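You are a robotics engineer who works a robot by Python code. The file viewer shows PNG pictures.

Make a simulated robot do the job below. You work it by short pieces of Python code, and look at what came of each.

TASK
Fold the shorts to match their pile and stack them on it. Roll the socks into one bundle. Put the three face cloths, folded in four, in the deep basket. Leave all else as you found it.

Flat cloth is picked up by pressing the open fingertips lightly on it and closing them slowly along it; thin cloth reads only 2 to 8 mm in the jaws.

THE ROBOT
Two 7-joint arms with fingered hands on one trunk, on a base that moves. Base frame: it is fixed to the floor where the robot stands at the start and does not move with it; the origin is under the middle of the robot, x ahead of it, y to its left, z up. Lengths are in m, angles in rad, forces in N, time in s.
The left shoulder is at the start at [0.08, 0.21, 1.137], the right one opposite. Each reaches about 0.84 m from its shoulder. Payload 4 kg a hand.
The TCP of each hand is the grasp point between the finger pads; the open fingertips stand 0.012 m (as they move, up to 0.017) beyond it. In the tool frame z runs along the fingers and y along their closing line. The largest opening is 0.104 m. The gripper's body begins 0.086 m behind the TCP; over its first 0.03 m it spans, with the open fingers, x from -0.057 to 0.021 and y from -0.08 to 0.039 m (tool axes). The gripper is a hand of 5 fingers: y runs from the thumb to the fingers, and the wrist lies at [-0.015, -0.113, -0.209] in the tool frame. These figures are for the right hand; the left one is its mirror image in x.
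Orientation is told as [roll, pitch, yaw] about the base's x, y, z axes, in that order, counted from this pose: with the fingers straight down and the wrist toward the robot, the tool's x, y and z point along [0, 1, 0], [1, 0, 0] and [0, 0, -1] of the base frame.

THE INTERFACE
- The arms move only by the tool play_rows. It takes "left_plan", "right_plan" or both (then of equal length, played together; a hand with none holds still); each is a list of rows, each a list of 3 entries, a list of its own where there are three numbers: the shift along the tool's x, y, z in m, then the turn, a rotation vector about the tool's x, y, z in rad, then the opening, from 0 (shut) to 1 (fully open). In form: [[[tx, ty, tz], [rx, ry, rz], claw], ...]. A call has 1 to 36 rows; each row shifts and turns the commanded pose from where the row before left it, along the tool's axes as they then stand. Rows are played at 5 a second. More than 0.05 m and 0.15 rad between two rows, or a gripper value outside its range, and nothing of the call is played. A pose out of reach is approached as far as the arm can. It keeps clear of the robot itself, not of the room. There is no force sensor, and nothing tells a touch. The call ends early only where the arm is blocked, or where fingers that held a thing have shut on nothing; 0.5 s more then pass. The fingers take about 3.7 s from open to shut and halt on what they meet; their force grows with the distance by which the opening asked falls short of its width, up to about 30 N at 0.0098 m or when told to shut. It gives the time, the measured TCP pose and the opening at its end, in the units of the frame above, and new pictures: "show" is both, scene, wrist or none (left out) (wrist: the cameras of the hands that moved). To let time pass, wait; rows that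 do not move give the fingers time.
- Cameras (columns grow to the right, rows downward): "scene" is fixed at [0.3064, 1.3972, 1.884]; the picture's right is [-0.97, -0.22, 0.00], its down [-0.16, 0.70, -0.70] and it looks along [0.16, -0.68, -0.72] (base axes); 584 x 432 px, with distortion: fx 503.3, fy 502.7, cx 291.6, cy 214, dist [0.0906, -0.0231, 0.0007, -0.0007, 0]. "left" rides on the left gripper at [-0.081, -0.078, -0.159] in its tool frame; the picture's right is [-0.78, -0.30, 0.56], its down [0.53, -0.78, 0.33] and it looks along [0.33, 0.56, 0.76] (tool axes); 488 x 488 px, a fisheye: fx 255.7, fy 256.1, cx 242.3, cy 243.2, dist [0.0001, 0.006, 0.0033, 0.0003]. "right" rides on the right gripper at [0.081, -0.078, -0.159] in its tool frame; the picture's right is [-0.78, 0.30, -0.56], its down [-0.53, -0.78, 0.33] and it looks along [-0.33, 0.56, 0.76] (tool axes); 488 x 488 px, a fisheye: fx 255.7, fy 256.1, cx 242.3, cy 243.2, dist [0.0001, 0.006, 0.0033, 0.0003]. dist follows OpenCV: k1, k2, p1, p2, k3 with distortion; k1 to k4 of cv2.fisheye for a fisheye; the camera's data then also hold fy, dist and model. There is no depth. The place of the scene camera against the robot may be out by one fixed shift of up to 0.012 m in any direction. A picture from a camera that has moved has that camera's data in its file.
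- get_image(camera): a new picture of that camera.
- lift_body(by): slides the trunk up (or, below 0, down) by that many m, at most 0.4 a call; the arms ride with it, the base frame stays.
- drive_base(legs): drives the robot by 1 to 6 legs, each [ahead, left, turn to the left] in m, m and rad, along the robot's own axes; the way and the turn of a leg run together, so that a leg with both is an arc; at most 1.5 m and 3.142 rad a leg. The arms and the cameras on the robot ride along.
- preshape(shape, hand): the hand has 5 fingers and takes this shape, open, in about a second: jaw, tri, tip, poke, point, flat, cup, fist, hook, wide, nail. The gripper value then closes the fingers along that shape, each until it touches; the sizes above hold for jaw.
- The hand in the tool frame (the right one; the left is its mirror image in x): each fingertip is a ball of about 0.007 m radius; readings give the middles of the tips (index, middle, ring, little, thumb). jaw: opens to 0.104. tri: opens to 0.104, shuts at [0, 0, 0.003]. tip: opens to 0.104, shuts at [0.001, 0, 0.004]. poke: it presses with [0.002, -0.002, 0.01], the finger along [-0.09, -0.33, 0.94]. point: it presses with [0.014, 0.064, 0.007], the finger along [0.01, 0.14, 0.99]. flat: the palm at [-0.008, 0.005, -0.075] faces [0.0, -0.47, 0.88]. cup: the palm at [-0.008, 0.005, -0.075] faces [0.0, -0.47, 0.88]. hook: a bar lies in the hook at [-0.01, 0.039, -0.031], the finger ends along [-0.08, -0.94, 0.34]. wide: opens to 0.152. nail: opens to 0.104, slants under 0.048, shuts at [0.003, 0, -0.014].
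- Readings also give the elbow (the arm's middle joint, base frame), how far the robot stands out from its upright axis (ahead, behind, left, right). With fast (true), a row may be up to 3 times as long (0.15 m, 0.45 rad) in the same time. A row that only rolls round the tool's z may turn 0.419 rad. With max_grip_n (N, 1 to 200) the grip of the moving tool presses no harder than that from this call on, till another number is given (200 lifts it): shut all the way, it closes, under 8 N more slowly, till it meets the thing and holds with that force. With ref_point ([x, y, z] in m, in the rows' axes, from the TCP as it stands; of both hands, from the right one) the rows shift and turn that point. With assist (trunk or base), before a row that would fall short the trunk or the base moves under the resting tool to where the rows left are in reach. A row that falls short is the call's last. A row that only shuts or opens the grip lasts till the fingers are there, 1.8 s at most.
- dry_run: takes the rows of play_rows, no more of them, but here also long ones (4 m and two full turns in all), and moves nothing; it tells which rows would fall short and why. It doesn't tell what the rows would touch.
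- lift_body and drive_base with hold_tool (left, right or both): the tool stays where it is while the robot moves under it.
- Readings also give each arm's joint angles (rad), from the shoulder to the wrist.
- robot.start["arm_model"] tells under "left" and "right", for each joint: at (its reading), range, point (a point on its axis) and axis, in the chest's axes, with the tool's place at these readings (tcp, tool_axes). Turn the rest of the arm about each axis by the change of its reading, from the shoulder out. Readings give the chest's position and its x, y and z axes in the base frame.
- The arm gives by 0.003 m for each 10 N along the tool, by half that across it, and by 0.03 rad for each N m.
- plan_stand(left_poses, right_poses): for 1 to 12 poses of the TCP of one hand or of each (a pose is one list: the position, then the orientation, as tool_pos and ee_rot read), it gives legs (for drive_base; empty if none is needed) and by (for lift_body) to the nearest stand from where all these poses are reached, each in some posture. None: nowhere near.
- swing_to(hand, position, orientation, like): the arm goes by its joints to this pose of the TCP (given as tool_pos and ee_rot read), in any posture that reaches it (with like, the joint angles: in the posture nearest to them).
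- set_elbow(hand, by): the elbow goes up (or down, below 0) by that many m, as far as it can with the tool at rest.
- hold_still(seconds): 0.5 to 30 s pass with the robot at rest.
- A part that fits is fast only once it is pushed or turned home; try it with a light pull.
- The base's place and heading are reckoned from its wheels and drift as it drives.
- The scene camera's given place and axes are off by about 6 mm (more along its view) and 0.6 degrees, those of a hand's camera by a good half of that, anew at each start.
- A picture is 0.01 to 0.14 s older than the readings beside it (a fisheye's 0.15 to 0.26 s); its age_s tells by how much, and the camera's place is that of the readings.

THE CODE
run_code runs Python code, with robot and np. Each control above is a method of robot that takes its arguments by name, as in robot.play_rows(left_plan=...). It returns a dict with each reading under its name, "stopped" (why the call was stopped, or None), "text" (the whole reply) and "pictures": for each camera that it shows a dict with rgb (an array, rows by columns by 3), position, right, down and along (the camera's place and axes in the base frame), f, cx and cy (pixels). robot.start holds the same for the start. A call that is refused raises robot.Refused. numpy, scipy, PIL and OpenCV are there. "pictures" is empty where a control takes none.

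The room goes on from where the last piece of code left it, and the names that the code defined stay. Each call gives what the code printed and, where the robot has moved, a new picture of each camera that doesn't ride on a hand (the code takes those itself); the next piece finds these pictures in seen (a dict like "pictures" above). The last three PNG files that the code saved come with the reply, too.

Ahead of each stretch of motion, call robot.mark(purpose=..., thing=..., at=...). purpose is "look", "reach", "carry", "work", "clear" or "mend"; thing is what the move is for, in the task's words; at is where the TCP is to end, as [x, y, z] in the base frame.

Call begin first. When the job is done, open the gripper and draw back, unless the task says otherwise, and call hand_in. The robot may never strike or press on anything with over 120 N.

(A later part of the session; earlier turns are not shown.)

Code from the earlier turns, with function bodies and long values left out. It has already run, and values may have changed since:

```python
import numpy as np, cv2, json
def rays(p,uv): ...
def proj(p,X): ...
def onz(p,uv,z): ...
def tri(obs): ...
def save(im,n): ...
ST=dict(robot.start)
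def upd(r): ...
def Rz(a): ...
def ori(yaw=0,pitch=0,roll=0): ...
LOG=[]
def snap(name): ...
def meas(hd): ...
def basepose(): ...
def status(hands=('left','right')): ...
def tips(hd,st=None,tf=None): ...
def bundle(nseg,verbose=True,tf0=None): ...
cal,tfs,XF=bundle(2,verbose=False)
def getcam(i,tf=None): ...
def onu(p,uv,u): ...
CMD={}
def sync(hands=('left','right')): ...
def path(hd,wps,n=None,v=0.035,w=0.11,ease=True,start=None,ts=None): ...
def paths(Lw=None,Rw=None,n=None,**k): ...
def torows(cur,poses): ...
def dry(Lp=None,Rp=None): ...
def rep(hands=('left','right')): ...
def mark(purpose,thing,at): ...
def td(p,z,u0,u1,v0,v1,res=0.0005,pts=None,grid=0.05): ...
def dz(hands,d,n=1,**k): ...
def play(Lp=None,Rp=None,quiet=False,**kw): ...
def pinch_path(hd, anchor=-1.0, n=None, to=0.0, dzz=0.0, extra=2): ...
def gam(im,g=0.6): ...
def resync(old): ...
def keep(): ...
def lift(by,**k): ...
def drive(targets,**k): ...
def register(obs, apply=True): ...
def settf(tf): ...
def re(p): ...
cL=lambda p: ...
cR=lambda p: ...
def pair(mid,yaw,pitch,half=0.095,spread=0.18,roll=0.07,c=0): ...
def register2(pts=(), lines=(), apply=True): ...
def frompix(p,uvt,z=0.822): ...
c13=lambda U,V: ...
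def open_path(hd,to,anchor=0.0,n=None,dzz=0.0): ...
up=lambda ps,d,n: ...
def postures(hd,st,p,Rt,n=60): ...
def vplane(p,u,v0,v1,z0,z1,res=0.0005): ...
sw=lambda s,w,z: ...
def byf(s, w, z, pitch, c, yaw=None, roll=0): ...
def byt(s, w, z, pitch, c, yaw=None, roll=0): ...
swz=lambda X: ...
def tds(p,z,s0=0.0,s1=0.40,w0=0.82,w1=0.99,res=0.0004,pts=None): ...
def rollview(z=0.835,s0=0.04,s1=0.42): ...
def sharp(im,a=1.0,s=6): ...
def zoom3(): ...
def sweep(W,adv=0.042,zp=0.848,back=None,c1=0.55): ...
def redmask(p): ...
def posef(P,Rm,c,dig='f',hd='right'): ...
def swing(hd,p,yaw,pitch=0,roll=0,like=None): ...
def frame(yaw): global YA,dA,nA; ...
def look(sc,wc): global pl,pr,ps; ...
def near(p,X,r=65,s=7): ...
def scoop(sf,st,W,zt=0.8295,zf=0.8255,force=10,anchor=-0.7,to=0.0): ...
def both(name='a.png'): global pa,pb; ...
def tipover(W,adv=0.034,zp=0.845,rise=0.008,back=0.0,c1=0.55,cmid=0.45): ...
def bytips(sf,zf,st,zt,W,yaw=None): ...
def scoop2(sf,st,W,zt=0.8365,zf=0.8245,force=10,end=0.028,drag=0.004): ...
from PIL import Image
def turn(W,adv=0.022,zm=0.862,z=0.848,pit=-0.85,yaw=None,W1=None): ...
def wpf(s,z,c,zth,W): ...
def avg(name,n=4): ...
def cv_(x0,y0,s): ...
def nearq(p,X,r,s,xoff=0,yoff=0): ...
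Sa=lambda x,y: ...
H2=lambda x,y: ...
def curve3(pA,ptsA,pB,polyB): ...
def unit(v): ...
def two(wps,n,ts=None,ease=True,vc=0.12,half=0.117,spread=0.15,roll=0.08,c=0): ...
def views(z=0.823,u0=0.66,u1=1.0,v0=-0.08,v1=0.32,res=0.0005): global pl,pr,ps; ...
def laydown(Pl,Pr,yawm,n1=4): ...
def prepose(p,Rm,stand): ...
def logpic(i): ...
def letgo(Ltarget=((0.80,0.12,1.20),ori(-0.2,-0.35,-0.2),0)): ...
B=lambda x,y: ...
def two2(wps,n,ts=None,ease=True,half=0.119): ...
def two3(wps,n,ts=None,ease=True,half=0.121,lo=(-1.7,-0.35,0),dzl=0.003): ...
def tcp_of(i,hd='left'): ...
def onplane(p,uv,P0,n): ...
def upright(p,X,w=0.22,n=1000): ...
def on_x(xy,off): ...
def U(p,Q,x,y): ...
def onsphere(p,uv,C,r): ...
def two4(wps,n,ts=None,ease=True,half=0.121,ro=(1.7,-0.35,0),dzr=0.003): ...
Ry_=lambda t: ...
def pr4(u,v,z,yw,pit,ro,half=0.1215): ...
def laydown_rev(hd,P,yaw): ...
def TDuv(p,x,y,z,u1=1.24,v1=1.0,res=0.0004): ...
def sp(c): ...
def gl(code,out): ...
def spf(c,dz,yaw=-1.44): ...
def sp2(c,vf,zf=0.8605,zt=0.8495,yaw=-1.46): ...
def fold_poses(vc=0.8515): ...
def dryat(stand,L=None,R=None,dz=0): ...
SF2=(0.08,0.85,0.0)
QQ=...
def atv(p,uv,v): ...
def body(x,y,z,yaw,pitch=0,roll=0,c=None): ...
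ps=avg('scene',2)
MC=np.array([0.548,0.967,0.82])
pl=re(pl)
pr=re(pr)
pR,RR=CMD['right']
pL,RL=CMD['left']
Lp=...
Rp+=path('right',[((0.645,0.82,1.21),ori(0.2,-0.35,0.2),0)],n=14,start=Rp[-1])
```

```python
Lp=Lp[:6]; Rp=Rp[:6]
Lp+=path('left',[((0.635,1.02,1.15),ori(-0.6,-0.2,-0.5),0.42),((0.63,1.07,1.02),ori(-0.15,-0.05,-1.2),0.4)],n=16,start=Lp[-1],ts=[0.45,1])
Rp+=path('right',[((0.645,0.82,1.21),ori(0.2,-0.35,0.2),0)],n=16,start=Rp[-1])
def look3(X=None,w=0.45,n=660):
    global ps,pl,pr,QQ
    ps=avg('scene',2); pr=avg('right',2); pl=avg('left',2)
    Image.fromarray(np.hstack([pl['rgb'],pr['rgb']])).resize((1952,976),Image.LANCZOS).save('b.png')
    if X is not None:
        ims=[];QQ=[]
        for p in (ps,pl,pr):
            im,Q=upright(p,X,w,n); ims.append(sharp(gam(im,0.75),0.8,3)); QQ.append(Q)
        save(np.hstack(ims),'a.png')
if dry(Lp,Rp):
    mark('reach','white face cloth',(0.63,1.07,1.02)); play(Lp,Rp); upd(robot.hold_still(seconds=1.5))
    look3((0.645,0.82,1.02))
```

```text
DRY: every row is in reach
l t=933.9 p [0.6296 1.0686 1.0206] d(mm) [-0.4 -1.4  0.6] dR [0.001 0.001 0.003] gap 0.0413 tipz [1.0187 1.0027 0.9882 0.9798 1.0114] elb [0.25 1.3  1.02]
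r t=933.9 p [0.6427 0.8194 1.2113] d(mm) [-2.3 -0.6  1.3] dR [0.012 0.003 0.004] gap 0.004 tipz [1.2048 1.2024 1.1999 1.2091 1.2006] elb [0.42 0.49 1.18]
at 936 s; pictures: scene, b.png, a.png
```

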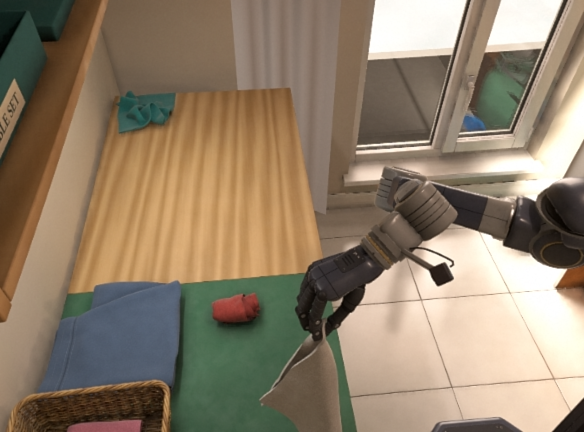

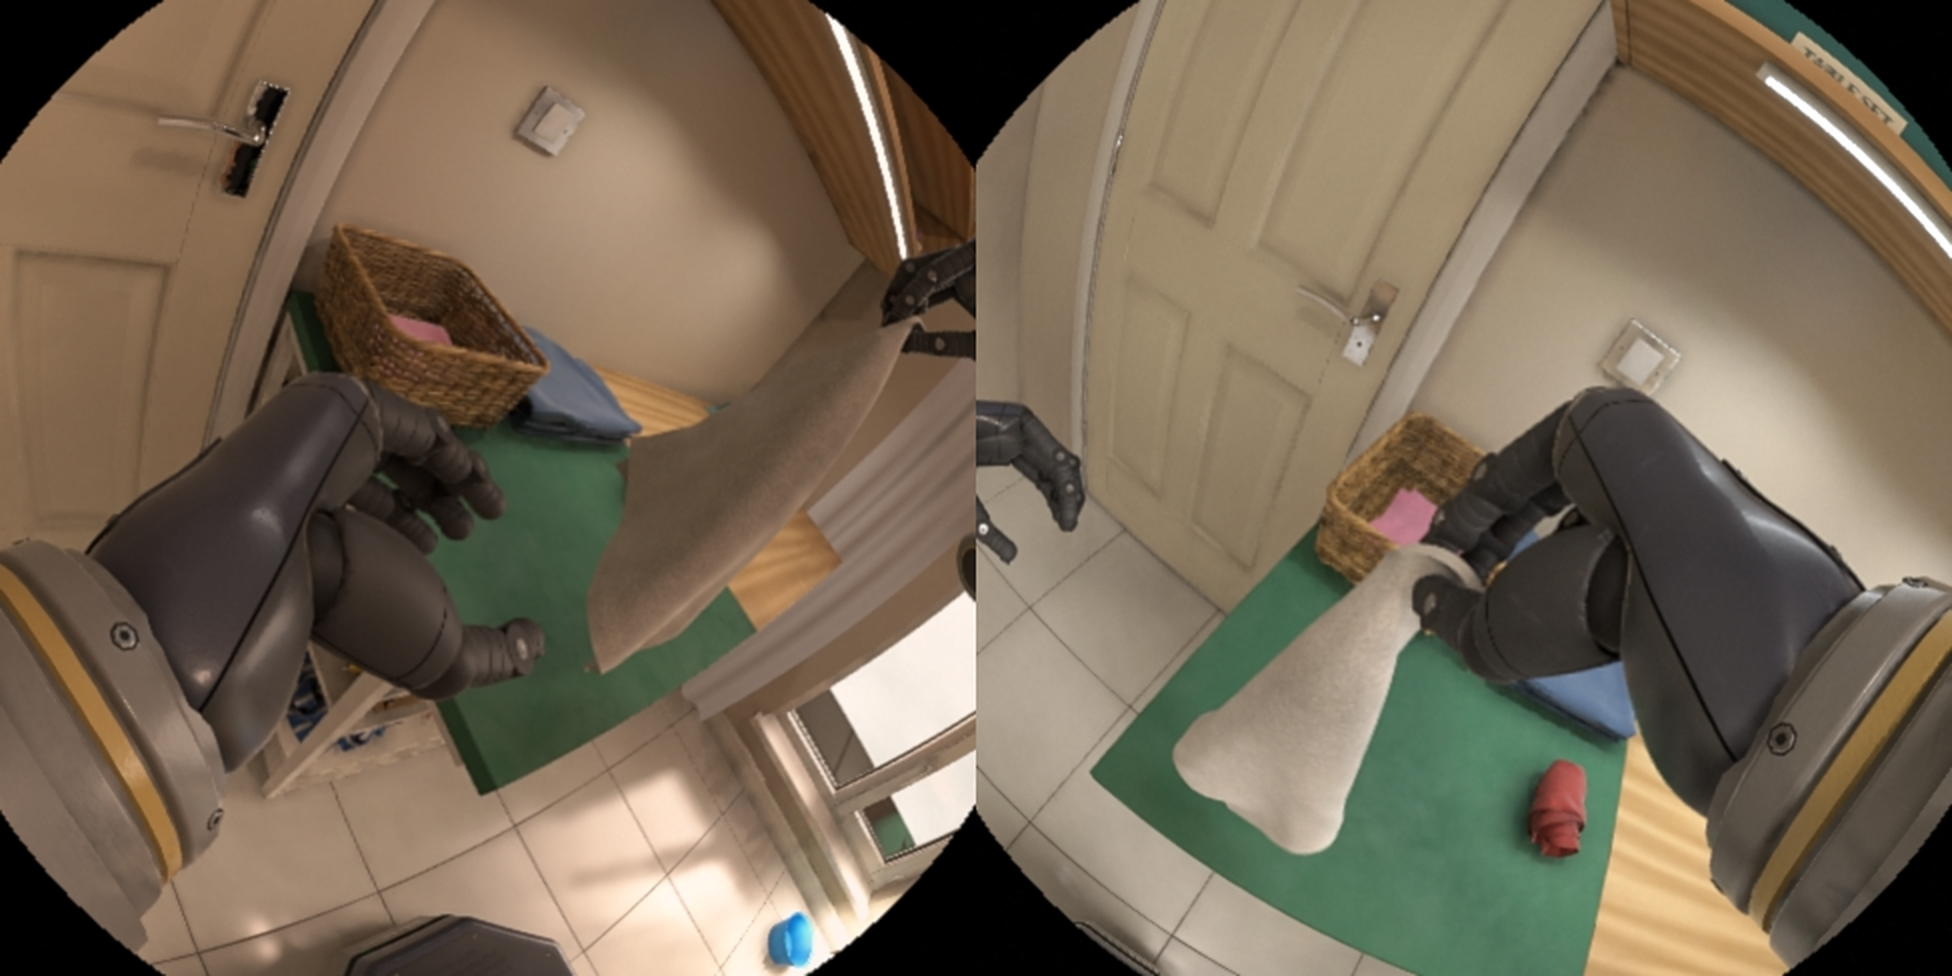

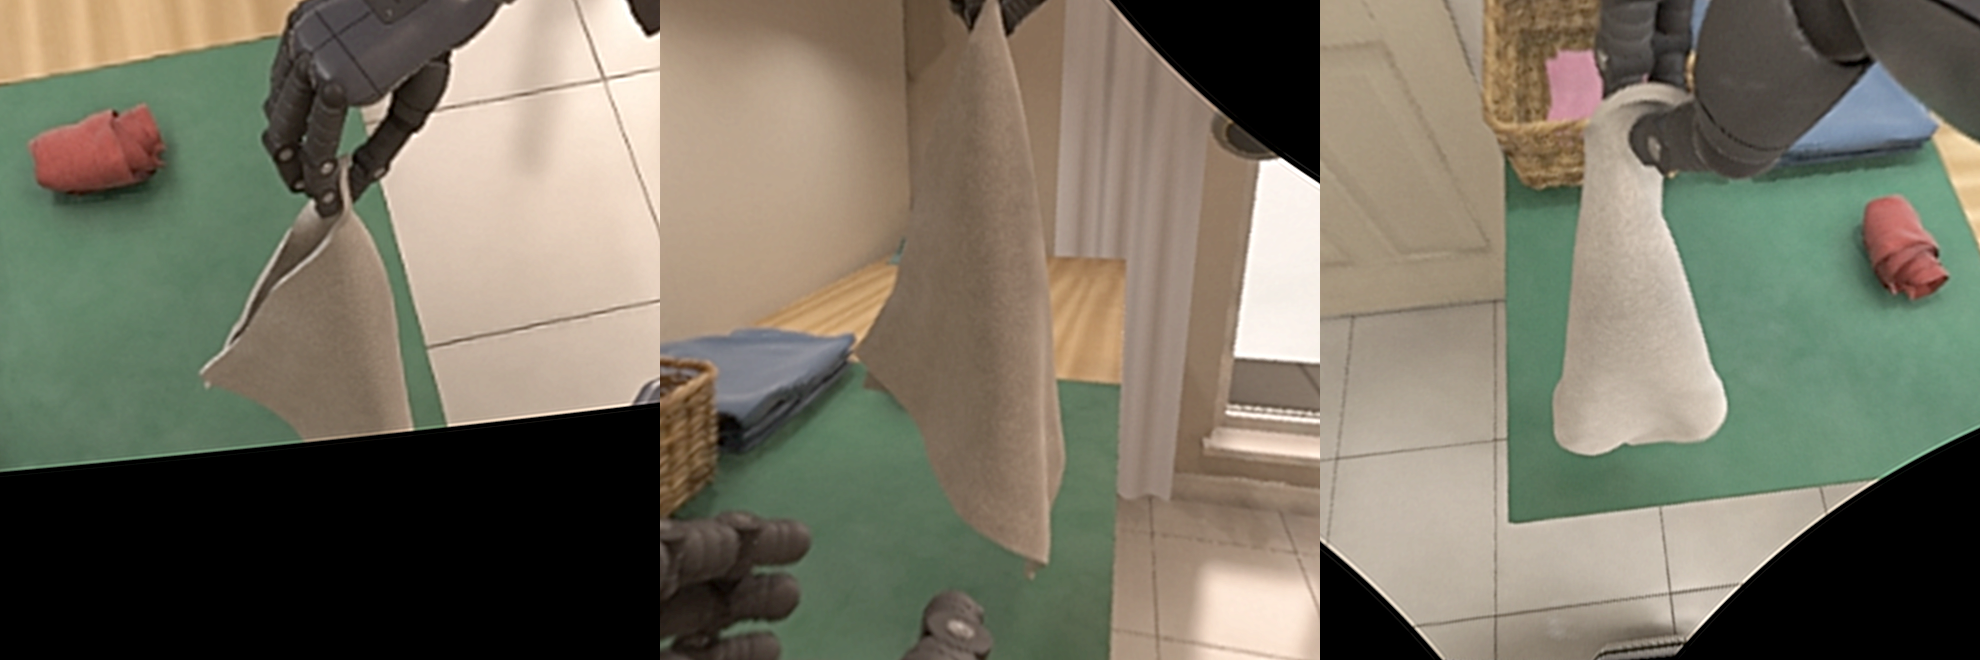

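```python
ims=[];QQ=[]
for p in (ps,pl):
    im,Q=upright(p,(0.72,0.82,1.0),0.16,900); ims.append(sharp(gam(im,0.75),0.8,6)); QQ.append(Q)
save(np.hstack(ims),'a.png')
```

```text
at 936 s; pictures: a.png
```

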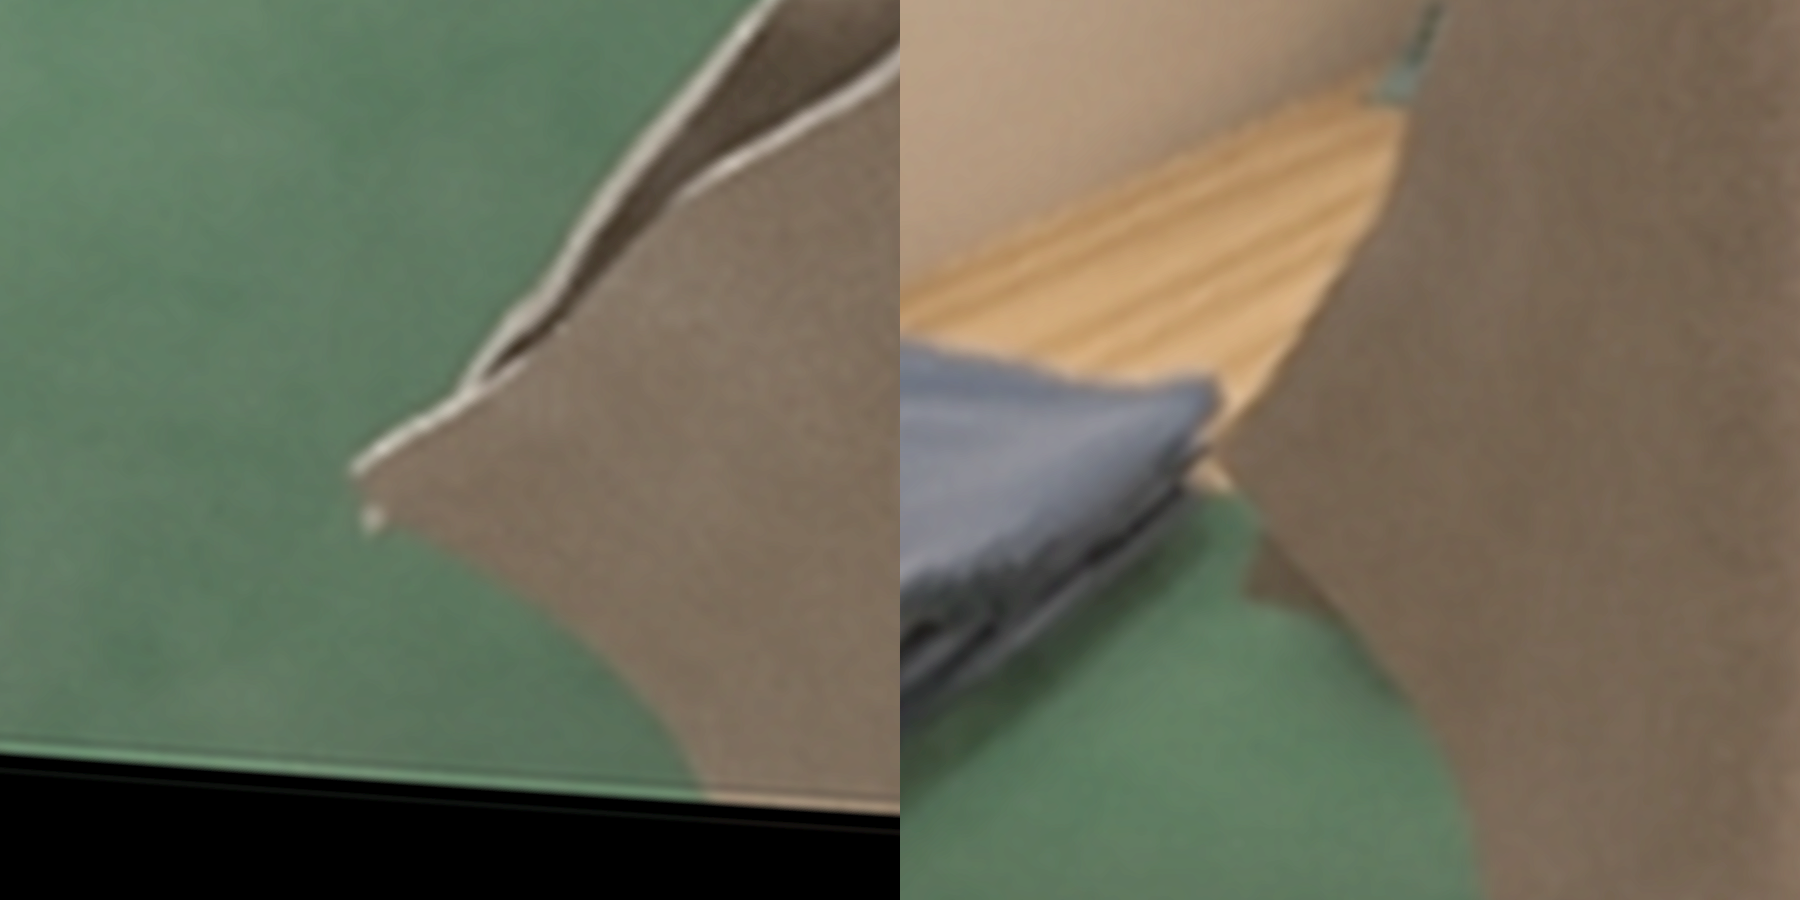

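```python
A_,e=tri([(ps,U(ps,QQ[0],350,470)),(pl,U(pl,QQ[1],315,448))]); print(A_,e,np.linalg.norm(A_-CMD['right'][0]))
C_,e=tri([(ps,U(ps,QQ[0],367,532)),(pl,U(pl,QQ[1],338,598))]); print(C_,e,np.linalg.norm(C_-CMD['right'][0]))
curve3(pl,[U(pl,QQ[1],x,y) for x,y in[(370,375),(425,285),(480,210),(510,110)]],ps,[U(ps,QQ[0],x,y) for x,y in[(350,470),(470,395),(560,325),(680,200),(900,60)]])
curve3(pl,[U(pl,QQ[1],x,y) for x,y in[(370,530),(440,620),(510,700),(560,800)]],ps,[U(ps,QQ[0],x,y) for x,y in[(352,475),(385,520),(480,565),(600,655),(670,730),(705,795)]])
for k in (ori(1.85,0.32,-0.35),ori(1.5,0.2,0.0),ori(1.6,0.3,0.2)):
    for P in ((0.64,0.80,1.21),(0.63,0.79,1.20)):
        dry(None,path('right',[(P,k,0)],n=16))
```

```text
[0.7406 0.8253 1.0001] [0.0032, 0.0032] 0.23066308821631337
[0.7375 0.8243 0.971 ] [0.0028, 0.0028] 0.2563344345010839
Traceback (most recent call last):
  File "code333", line 3, in <module>
    curve3(pl,[U(pl,QQ[1],x,y) for x,y in[(370,375),(425,285),(480,210),(510,110)]],ps,[U(ps,QQ[0],x,y) for x,y in[(350,470),(470,395),(560,325),(680,200),(900,60)]])
                                                                                        ~^^^^^^^^^^^^^^
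  File "code262", line 2, in U
    def U(p,Q,x,y): return np.array(proj(p,Q[int(y),int(x)][None]))[0]
                                           ~^^^^^^^^^^^^^^^
IndexError: index 900 is out of bounds for axis 1 with size 900
at 936 s; pictures: none, as the robot has not moved
```

```python
Rp=path('right',[((0.63,0.80,1.205),ori(1.75,0.25,-0.15),0)],n=18)
Lp=path('left',[((0.62,1.02,1.0),ori(-0.15,0,-1.5),0.3)],n=18)
if dry(Lp,Rp):
    mark('reach','white face cloth',(0.62,1.02,1.0)); play(Lp,Rp); upd(robot.hold_still(seconds=1.5))
    look3((0.63,0.86,1.03),0.4)
```

```text
DRY: every row is in reach
l t=941.3 p [0.6197 1.019  1.0005] d(mm) [-0.3 -1.   0.5] dR [ 0.004 -0.001  0.003] gap 0.0327 tipz [0.9992 0.9832 0.9654 0.9519 0.9935] elb [0.24 1.26 0.97]
r t=941.3 p [0.6275 0.7984 1.206 ] d(mm) [-2.5 -1.6  1. ] dR [0.013 0.007 0.006] gap 0.0033 tipz [1.1917 1.1961 1.2017 1.2149 1.1979] elb [0.45 0.57 1.25]
at 944 s; pictures: scene, b.png, a.png
```

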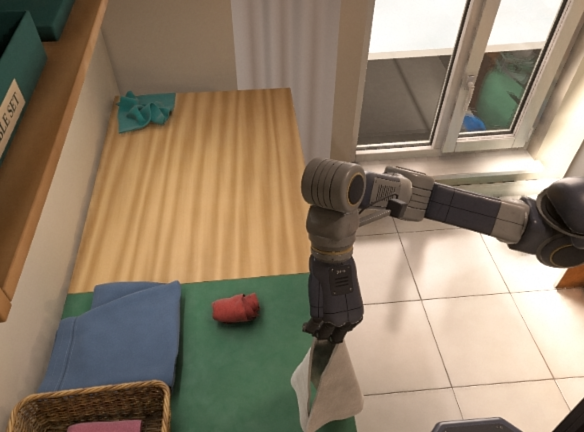

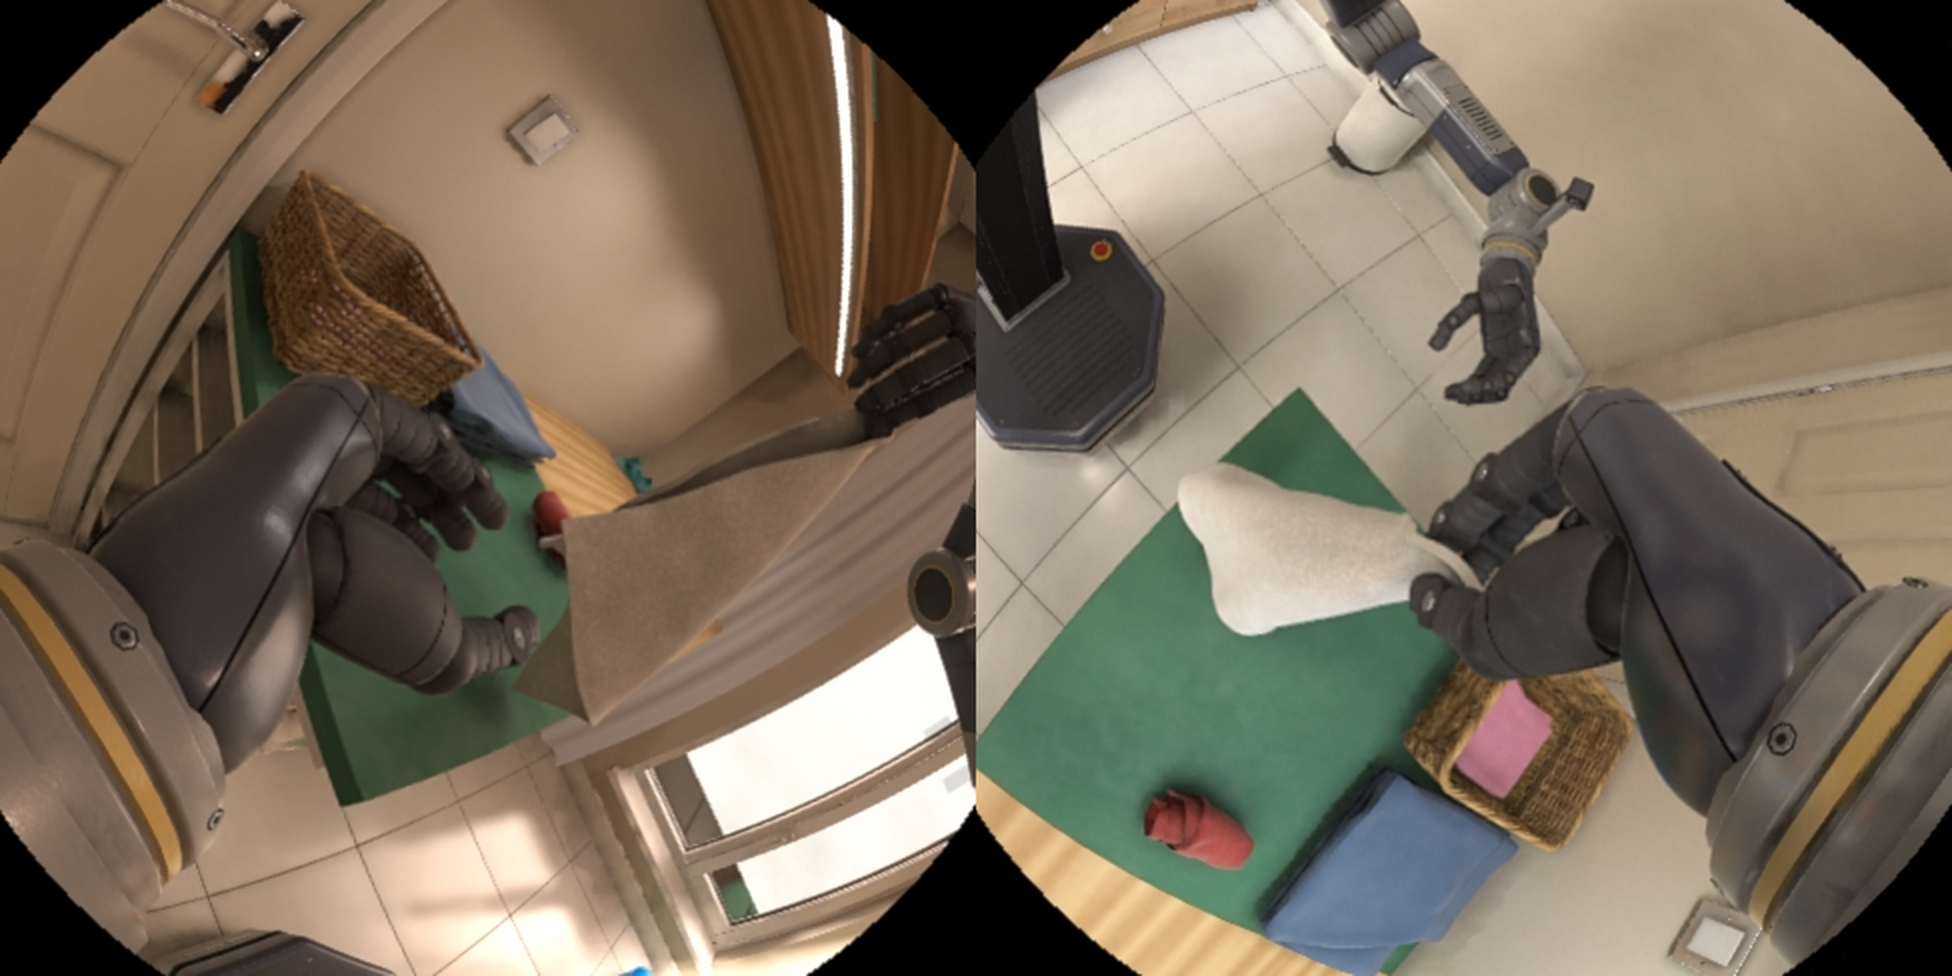

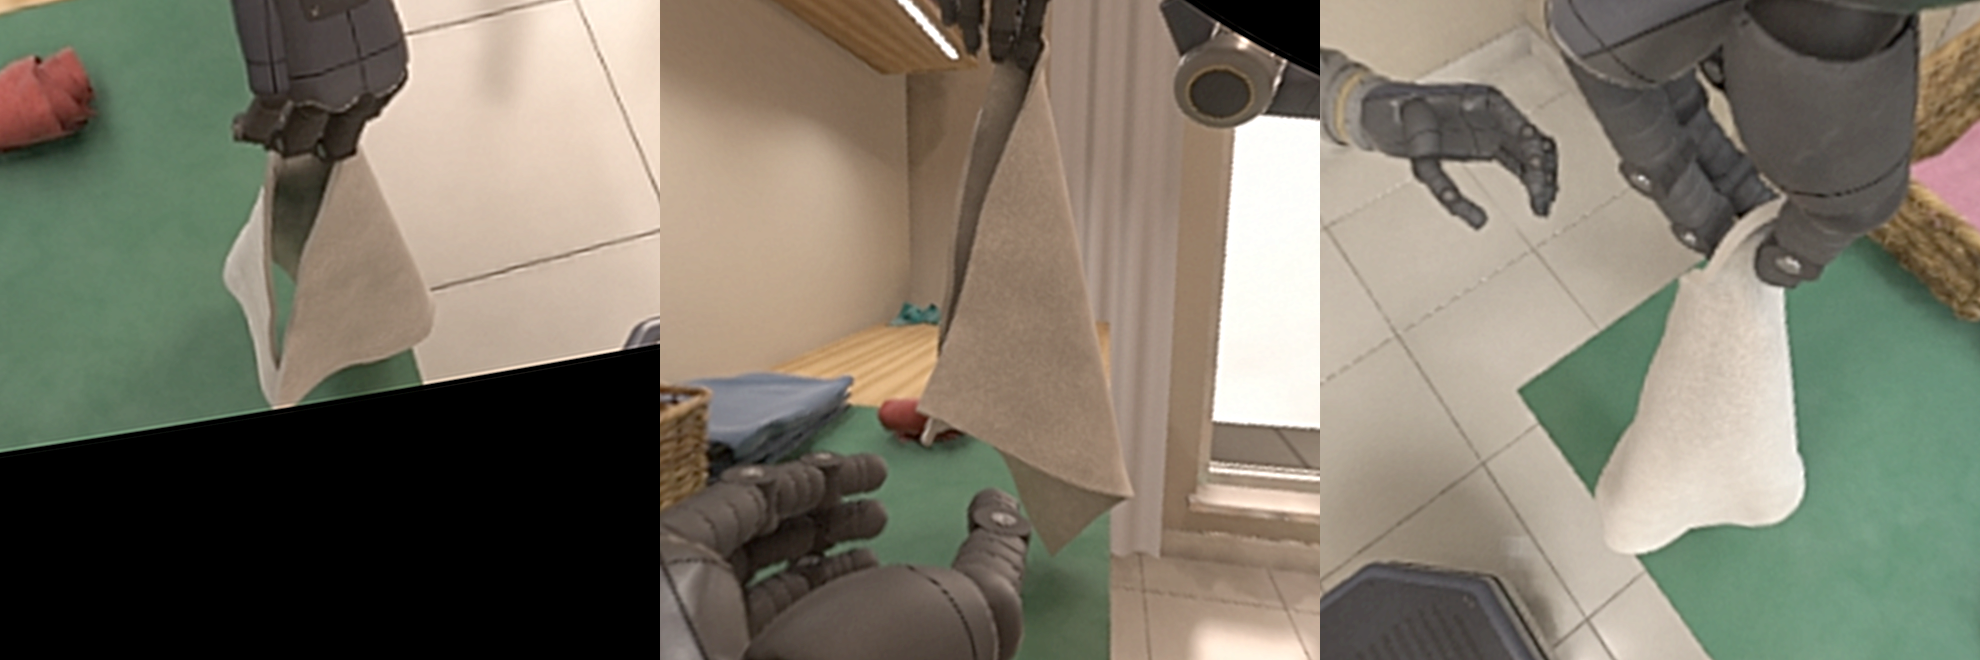

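```python
ps=avg('scene',4); pl=avg('left',4)
ims=[];QQ=[]
for p in (ps,pl):
    im,Q=upright(p,(0.635,0.85,1.08),0.26,950); ims.append(sharp(gam(im,0.75),0.8,4)); QQ.append(Q)
save(np.hstack(ims),'a.png'); print(ps['position'],pl['position'],ST['right_joint angles'])
```

```text
[0.7346 1.2258 1.8852] [0.5613 1.1793 1.0901] [0.187, 1.824, -0.913, 0.871, 1.649, -1.904, -0.988]
at 944 s; pictures: a.png
```

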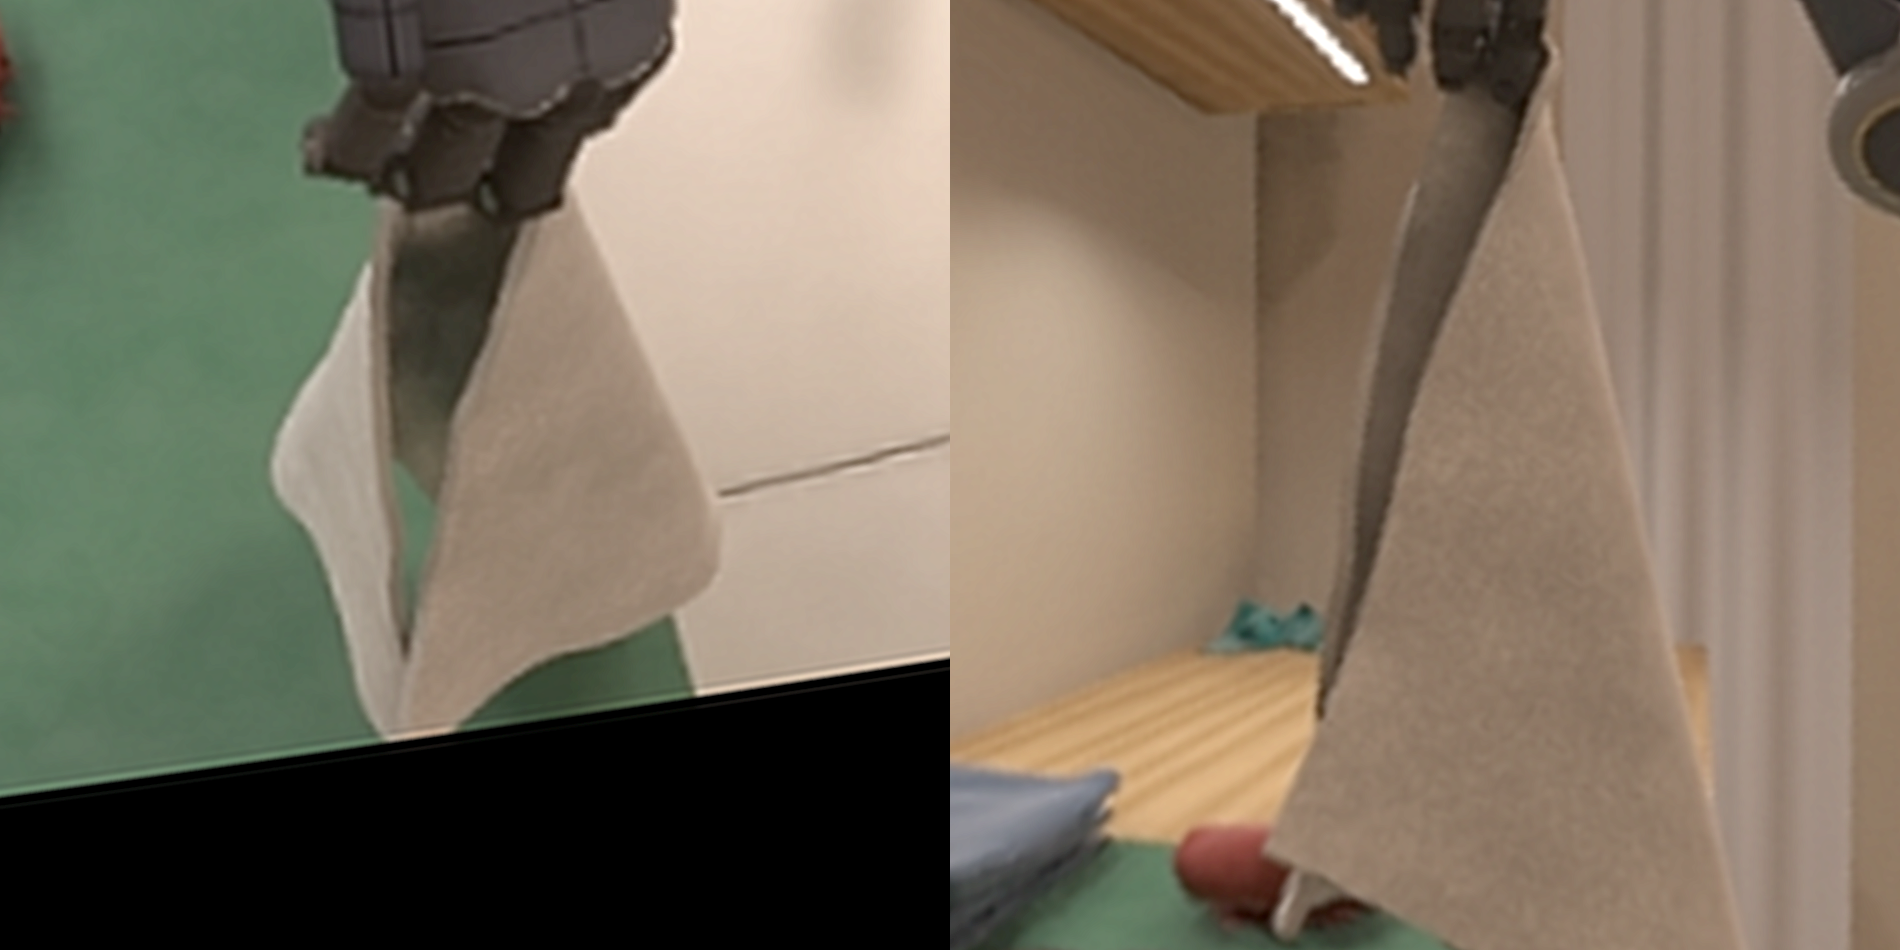

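```python
print('A edge'); curve3(pl,[U(pl,QQ[1],x,y) for x,y in[(315,852),(365,735),(425,570),(462,410),(520,250),(560,160)]],ps,[U(ps,QQ[0],x,y) for x,y in[(385,790),(400,720),(410,660),(435,560),(455,420),(490,335),(525,220)]])
print('C edge'); curve3(pl,[U(pl,QQ[1],x,y) for x,y in[(335,930),(370,700),(395,550),(425,360),(460,200)]],ps,[U(ps,QQ[0],x,y) for x,y in[(410,790),(403,660),(396,560),(385,420),(378,300),(385,210)]])
for nm,uv in(('A',(315,852)),('C',(335,935))):
    d=rays(pl,U(pl,QQ[1],*uv))[0]
    for v in (0.84,0.86,0.88,0.90): X=atv(pl,U(pl,QQ[1],*uv),v); print(nm,X.round(3),np.linalg.norm(X-meas('right')[0]).round(3), np.round(proj(ps,X[None]),1))
```

```text
A edge
[0.6688 0.8853 0.985 ] 0.0002 16
[0.66   0.8711 1.012 ] 0.0001 47
[0.6476 0.8564 1.0543] 0.0002 88
[0.6398 0.8451 1.0979] 0.0 126
[0.6252 0.8353 1.1432] 0.0002 169
[0.6155 0.826  1.1699] 0.0002 199
C edge
[0.6644 0.8828 0.9643] 0.0001 11
[0.6608 0.8642 1.0198] 0.0001 58
[0.6583 0.8481 1.0588] 0.0002 96
[0.6549 0.8282 1.113 ] 0.0 148
[0.6485 0.8109 1.1627] 0.0 198
A [0.685 0.84  0.969] 0.248 [[292.1 411.2]]
A [0.678 0.86  0.976] 0.244 [[297.4 420.4]]
A [0.671 0.88  0.983] 0.241 [[303.  429.9]]
A [0.663 0.9   0.99 ] 0.241 [[308.8 439.9]]
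C [0.679 0.84  0.945] 0.27 [[295.2 416.5]]
C [0.672 0.86  0.953] 0.264 [[300.4 425.2]]
C [0.665 0.88  0.962] 0.26 [[305.7 434.4]]
C [0.658 0.9   0.97 ] 0.258 [[311.3 444.1]]
at 944 s; pictures: none, as the robot has not moved
```

```python
def toolplane(p,hd,x,res=0.00015):
    l=LOG[p['id']]; P,Rm=meas(hd) if p['id']>=len(LOG)-8 else (None,None)
    ys=np.arange(-0.08,0.08,res); zs=np.arange(0.025,-0.11,-res); Y,Z=np.meshgrid(ys,zs)
    Q=P+np.stack([np.full_like(Y,x),Y,Z],-1)@Rm.T
    uv=np.array(proj(p,Q.reshape(-1,3))).reshape(*Y.shape,2).astype(np.float32)
    im=gam(cv2.remap(p['rgb'],uv[...,0],uv[...,1],cv2.INTER_LANCZOS4),0.6).copy()
    for g in np.arange(-0.08,0.081,0.02): cv2.line(im,(int((g+0.08)/res),0),(int((g+0.08)/res),im.shape[0]),(255,255,0),1)
    for g in np.arange(0.02,-0.11,-0.02): cv2.line(im,(0,int((0.025-g)/res)),(im.shape[1],int((0.025-g)/res)),(255,255,0),1)
    return im
save(toolplane(pl,'left',-0.008),'a.png')
```

```text
at 944 s; pictures: a.png
```

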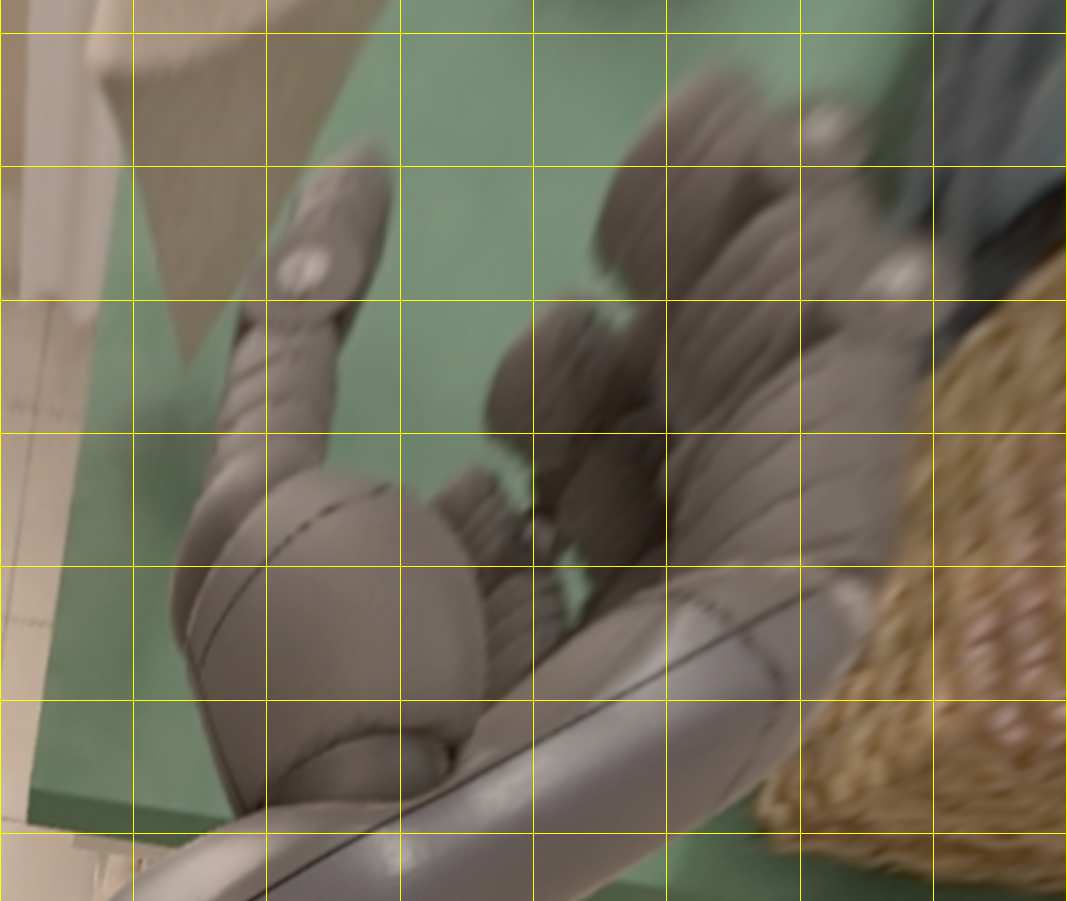

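```python
pl1=pl; Q1=QQ[1]
Re=ori(0.0,-0.1,-1.28); print(Re.round(2))
a=posef((0.648+0.012,0.839+0.035,1.108),Re,0.3,'f','left'); print(a[0])
Lp=path('left',[a],n=9)
if dry(Lp,None):
    mark('reach','white face cloth',a[0]); play(Lp,None); upd(robot.hold_still(seconds=0.5))
    pl=avg('left',3); ps=avg('scene',3)
    ims=[];QQ=[]
    for p in (ps,pl):
        im,Q=upright(p,(0.635,0.85,1.08),0.26,950); ims.append(sharp(gam(im,0.75),0.8,4)); QQ.append(Q)
    save(np.hstack(ims),'a.png'); print(tips('left').round(4),pl['position'])
```

```text
[[ 0.1   1.    0.03]
 [ 0.29  0.   -0.96]
 [-0.95  0.1  -0.29]]
[0.638  0.8796 1.1012]
DRY: every row is in reach
l t=945.8 p [0.6375 0.8779 1.1022] d(mm) [-0.5 -1.7  1. ] dR [-0.001  0.001  0.001] gap 0.0327 tipz [1.102  1.0868 1.0704 1.0605 1.0921] elb [0.32 1.31 1.1 ]
[[0.6602 0.8724 1.1088]
 [0.6617 0.8775 1.0936]
 [0.6644 0.8846 1.0772]
 [0.6662 0.9018 1.0673]
 [0.6141 0.8748 1.0989]] [0.5447 1.005  1.2129]
at 946 s; pictures: scene, a.png
```

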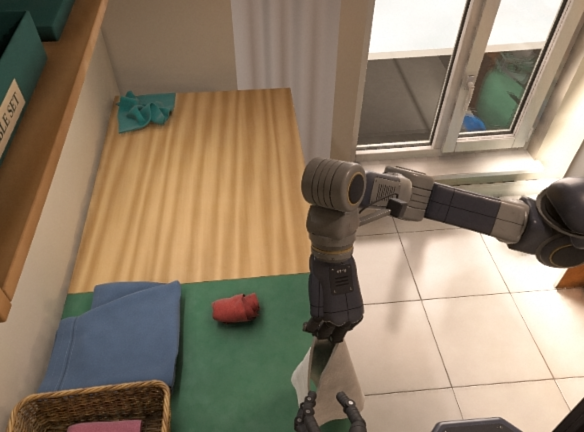

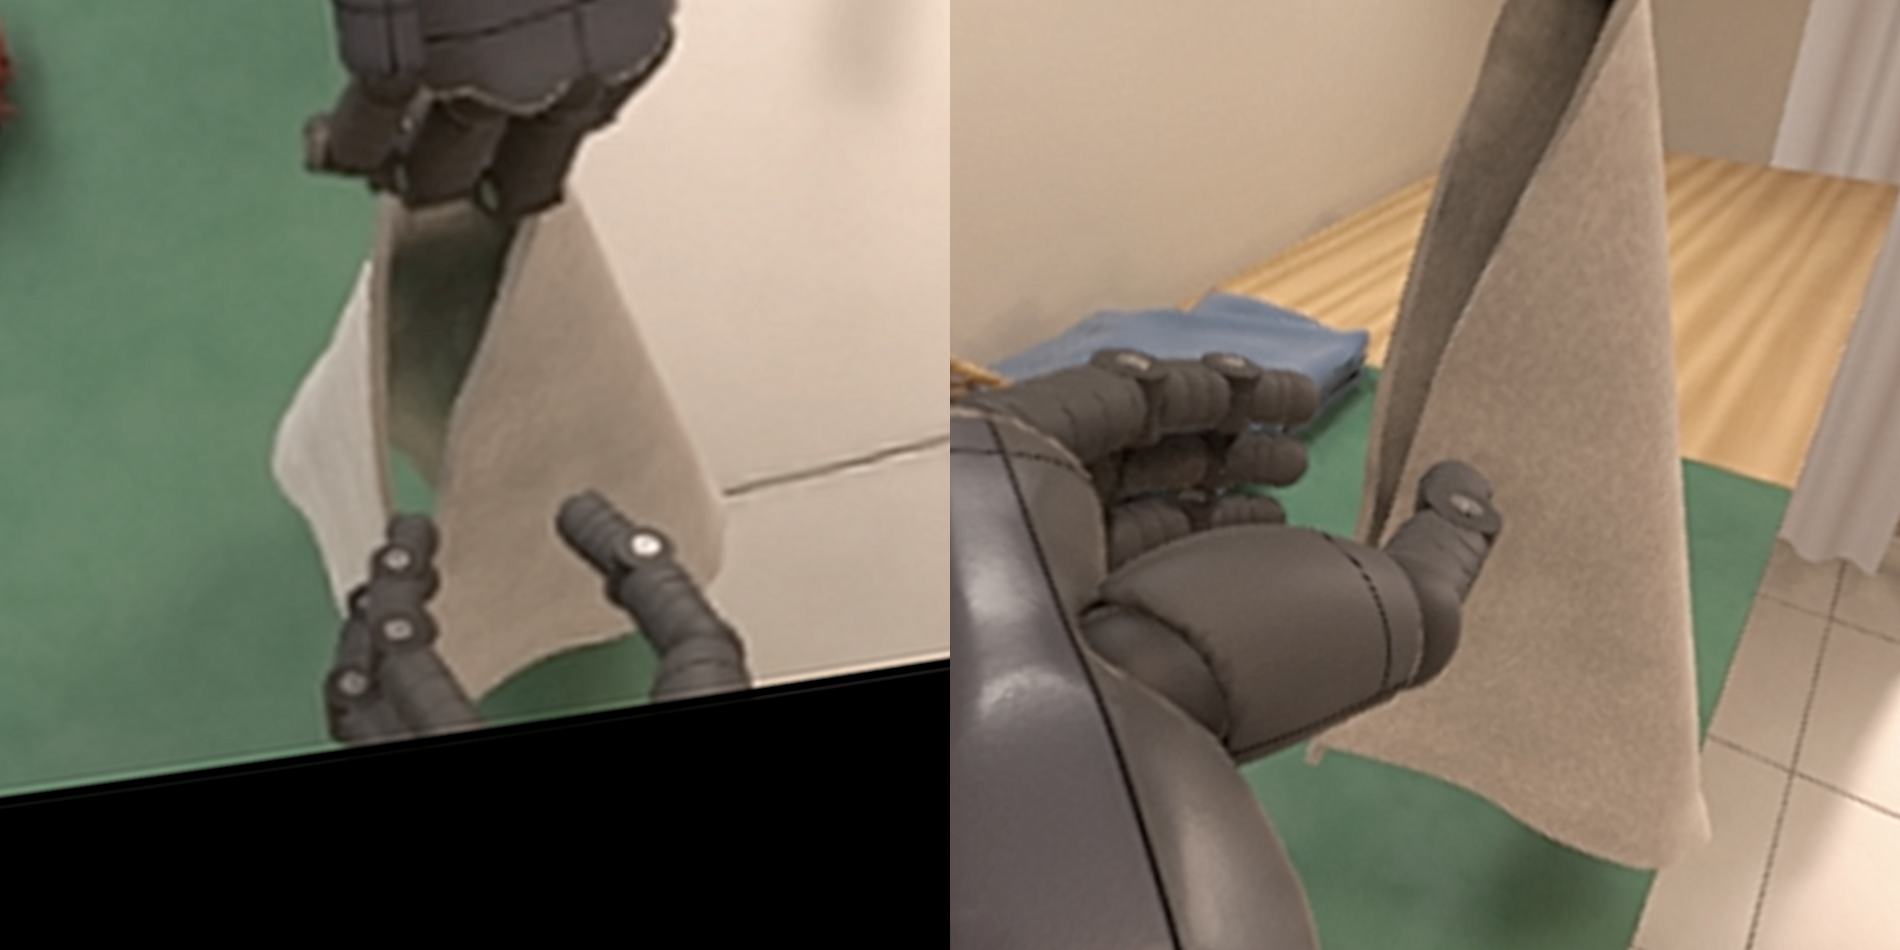

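```python
print('C tip',tri([(pl1,U(pl1,Q1,335,935)),(pl,U(pl,QQ[1],362,763))]))
print('A edge'); curve3(pl1,[U(pl1,Q1,x,y) for x,y in[(395,650),(425,570),(445,490),(462,410),(490,325),(520,250)]],pl,[U(pl,QQ[1],x,y) for x,y in[(425,570),(438,530),(460,440),(490,355),(540,255),(580,175),(640,60)]])
print('C edge'); curve3(pl1,[U(pl1,Q1,x,y) for x,y in[(380,650),(395,550),(408,450),(425,360),(440,280)]],pl,[U(pl,QQ[1],x,y) for x,y in[(405,570),(412,530),(425,420),(445,350),(470,250),(495,160),(530,60)]])
print(proj(ps,tips('left')[:1]),U(ps,QQ[0],412,535),proj(ps,tips('left')[4:]),U(ps,QQ[0],580,515))
```

```text
C tip (array([0.6654, 0.8779, 0.9608]), [0.0006, 0.0006])
A edge
[0.6653 0.8248 1.0265] 0.0 14
[0.6509 0.8437 1.0529] 0.0001 20
[0.6443 0.847  1.0757] 0.0001 39
[0.6415 0.8379 1.0981] 0.0 71
[0.6386 0.8132 1.1243] 0.0 120
[0.6328 0.7946 1.1494] 0.0 162
C edge
[0.6635 0.8461 1.0302] 0.0001 2
[0.6594 0.8443 1.0584] 0.0001 29
[0.6563 0.8417 1.0867] 0.0 61
[0.6551 0.8276 1.1131] 0.0 103
[0.6534 0.8161 1.1379] 0.0 142
[[310.6934 392.2381]] [311.7841 394.4302] [[339.1528 393.5975]] [339.9076 395.1498]
at 946 s; pictures: none, as the robot has not moved
```

```python
off=np.array([0,-0.0015,0.001])
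Lp=path('left',[posef(np.array([0.6475,0.836,1.108])-off,Re,0.3,'f','left'),posef(np.array([0.641,0.823,1.104])-off,Re,0.3,'f','left')],n=9)
if dry(Lp,None):
    play(Lp,None)
    pl=avg('left',2); ps=avg('scene',2)
    ims=[];QQ=[]
    for p in (ps,pl):
        im,Q=upright(p,(0.635,0.85,1.08),0.26,950); ims.append(sharp(gam(im,0.75),0.8,4)); QQ.append(Q)
    save(np.hstack(ims),'a.png'); print(tips('left').round(4))
```

```text
DRY: every row is in reach
l t=948.4 p [0.6186 0.8283 1.0967] d(mm) [-0.4 -1.7  0.5] dR [-0.001  0.001  0.001] gap 0.0327 tipz [1.0965 1.0813 1.0649 1.055  1.0866] elb [0.34 1.28 1.07]
[[0.641  0.8227 1.1035]
 [0.6425 0.8278 1.0883]
 [0.6453 0.835  1.0719]
 [0.647  0.8521 1.062 ]
 [0.595  0.8251 1.0936]]
at 949 s; pictures: scene, a.png
```

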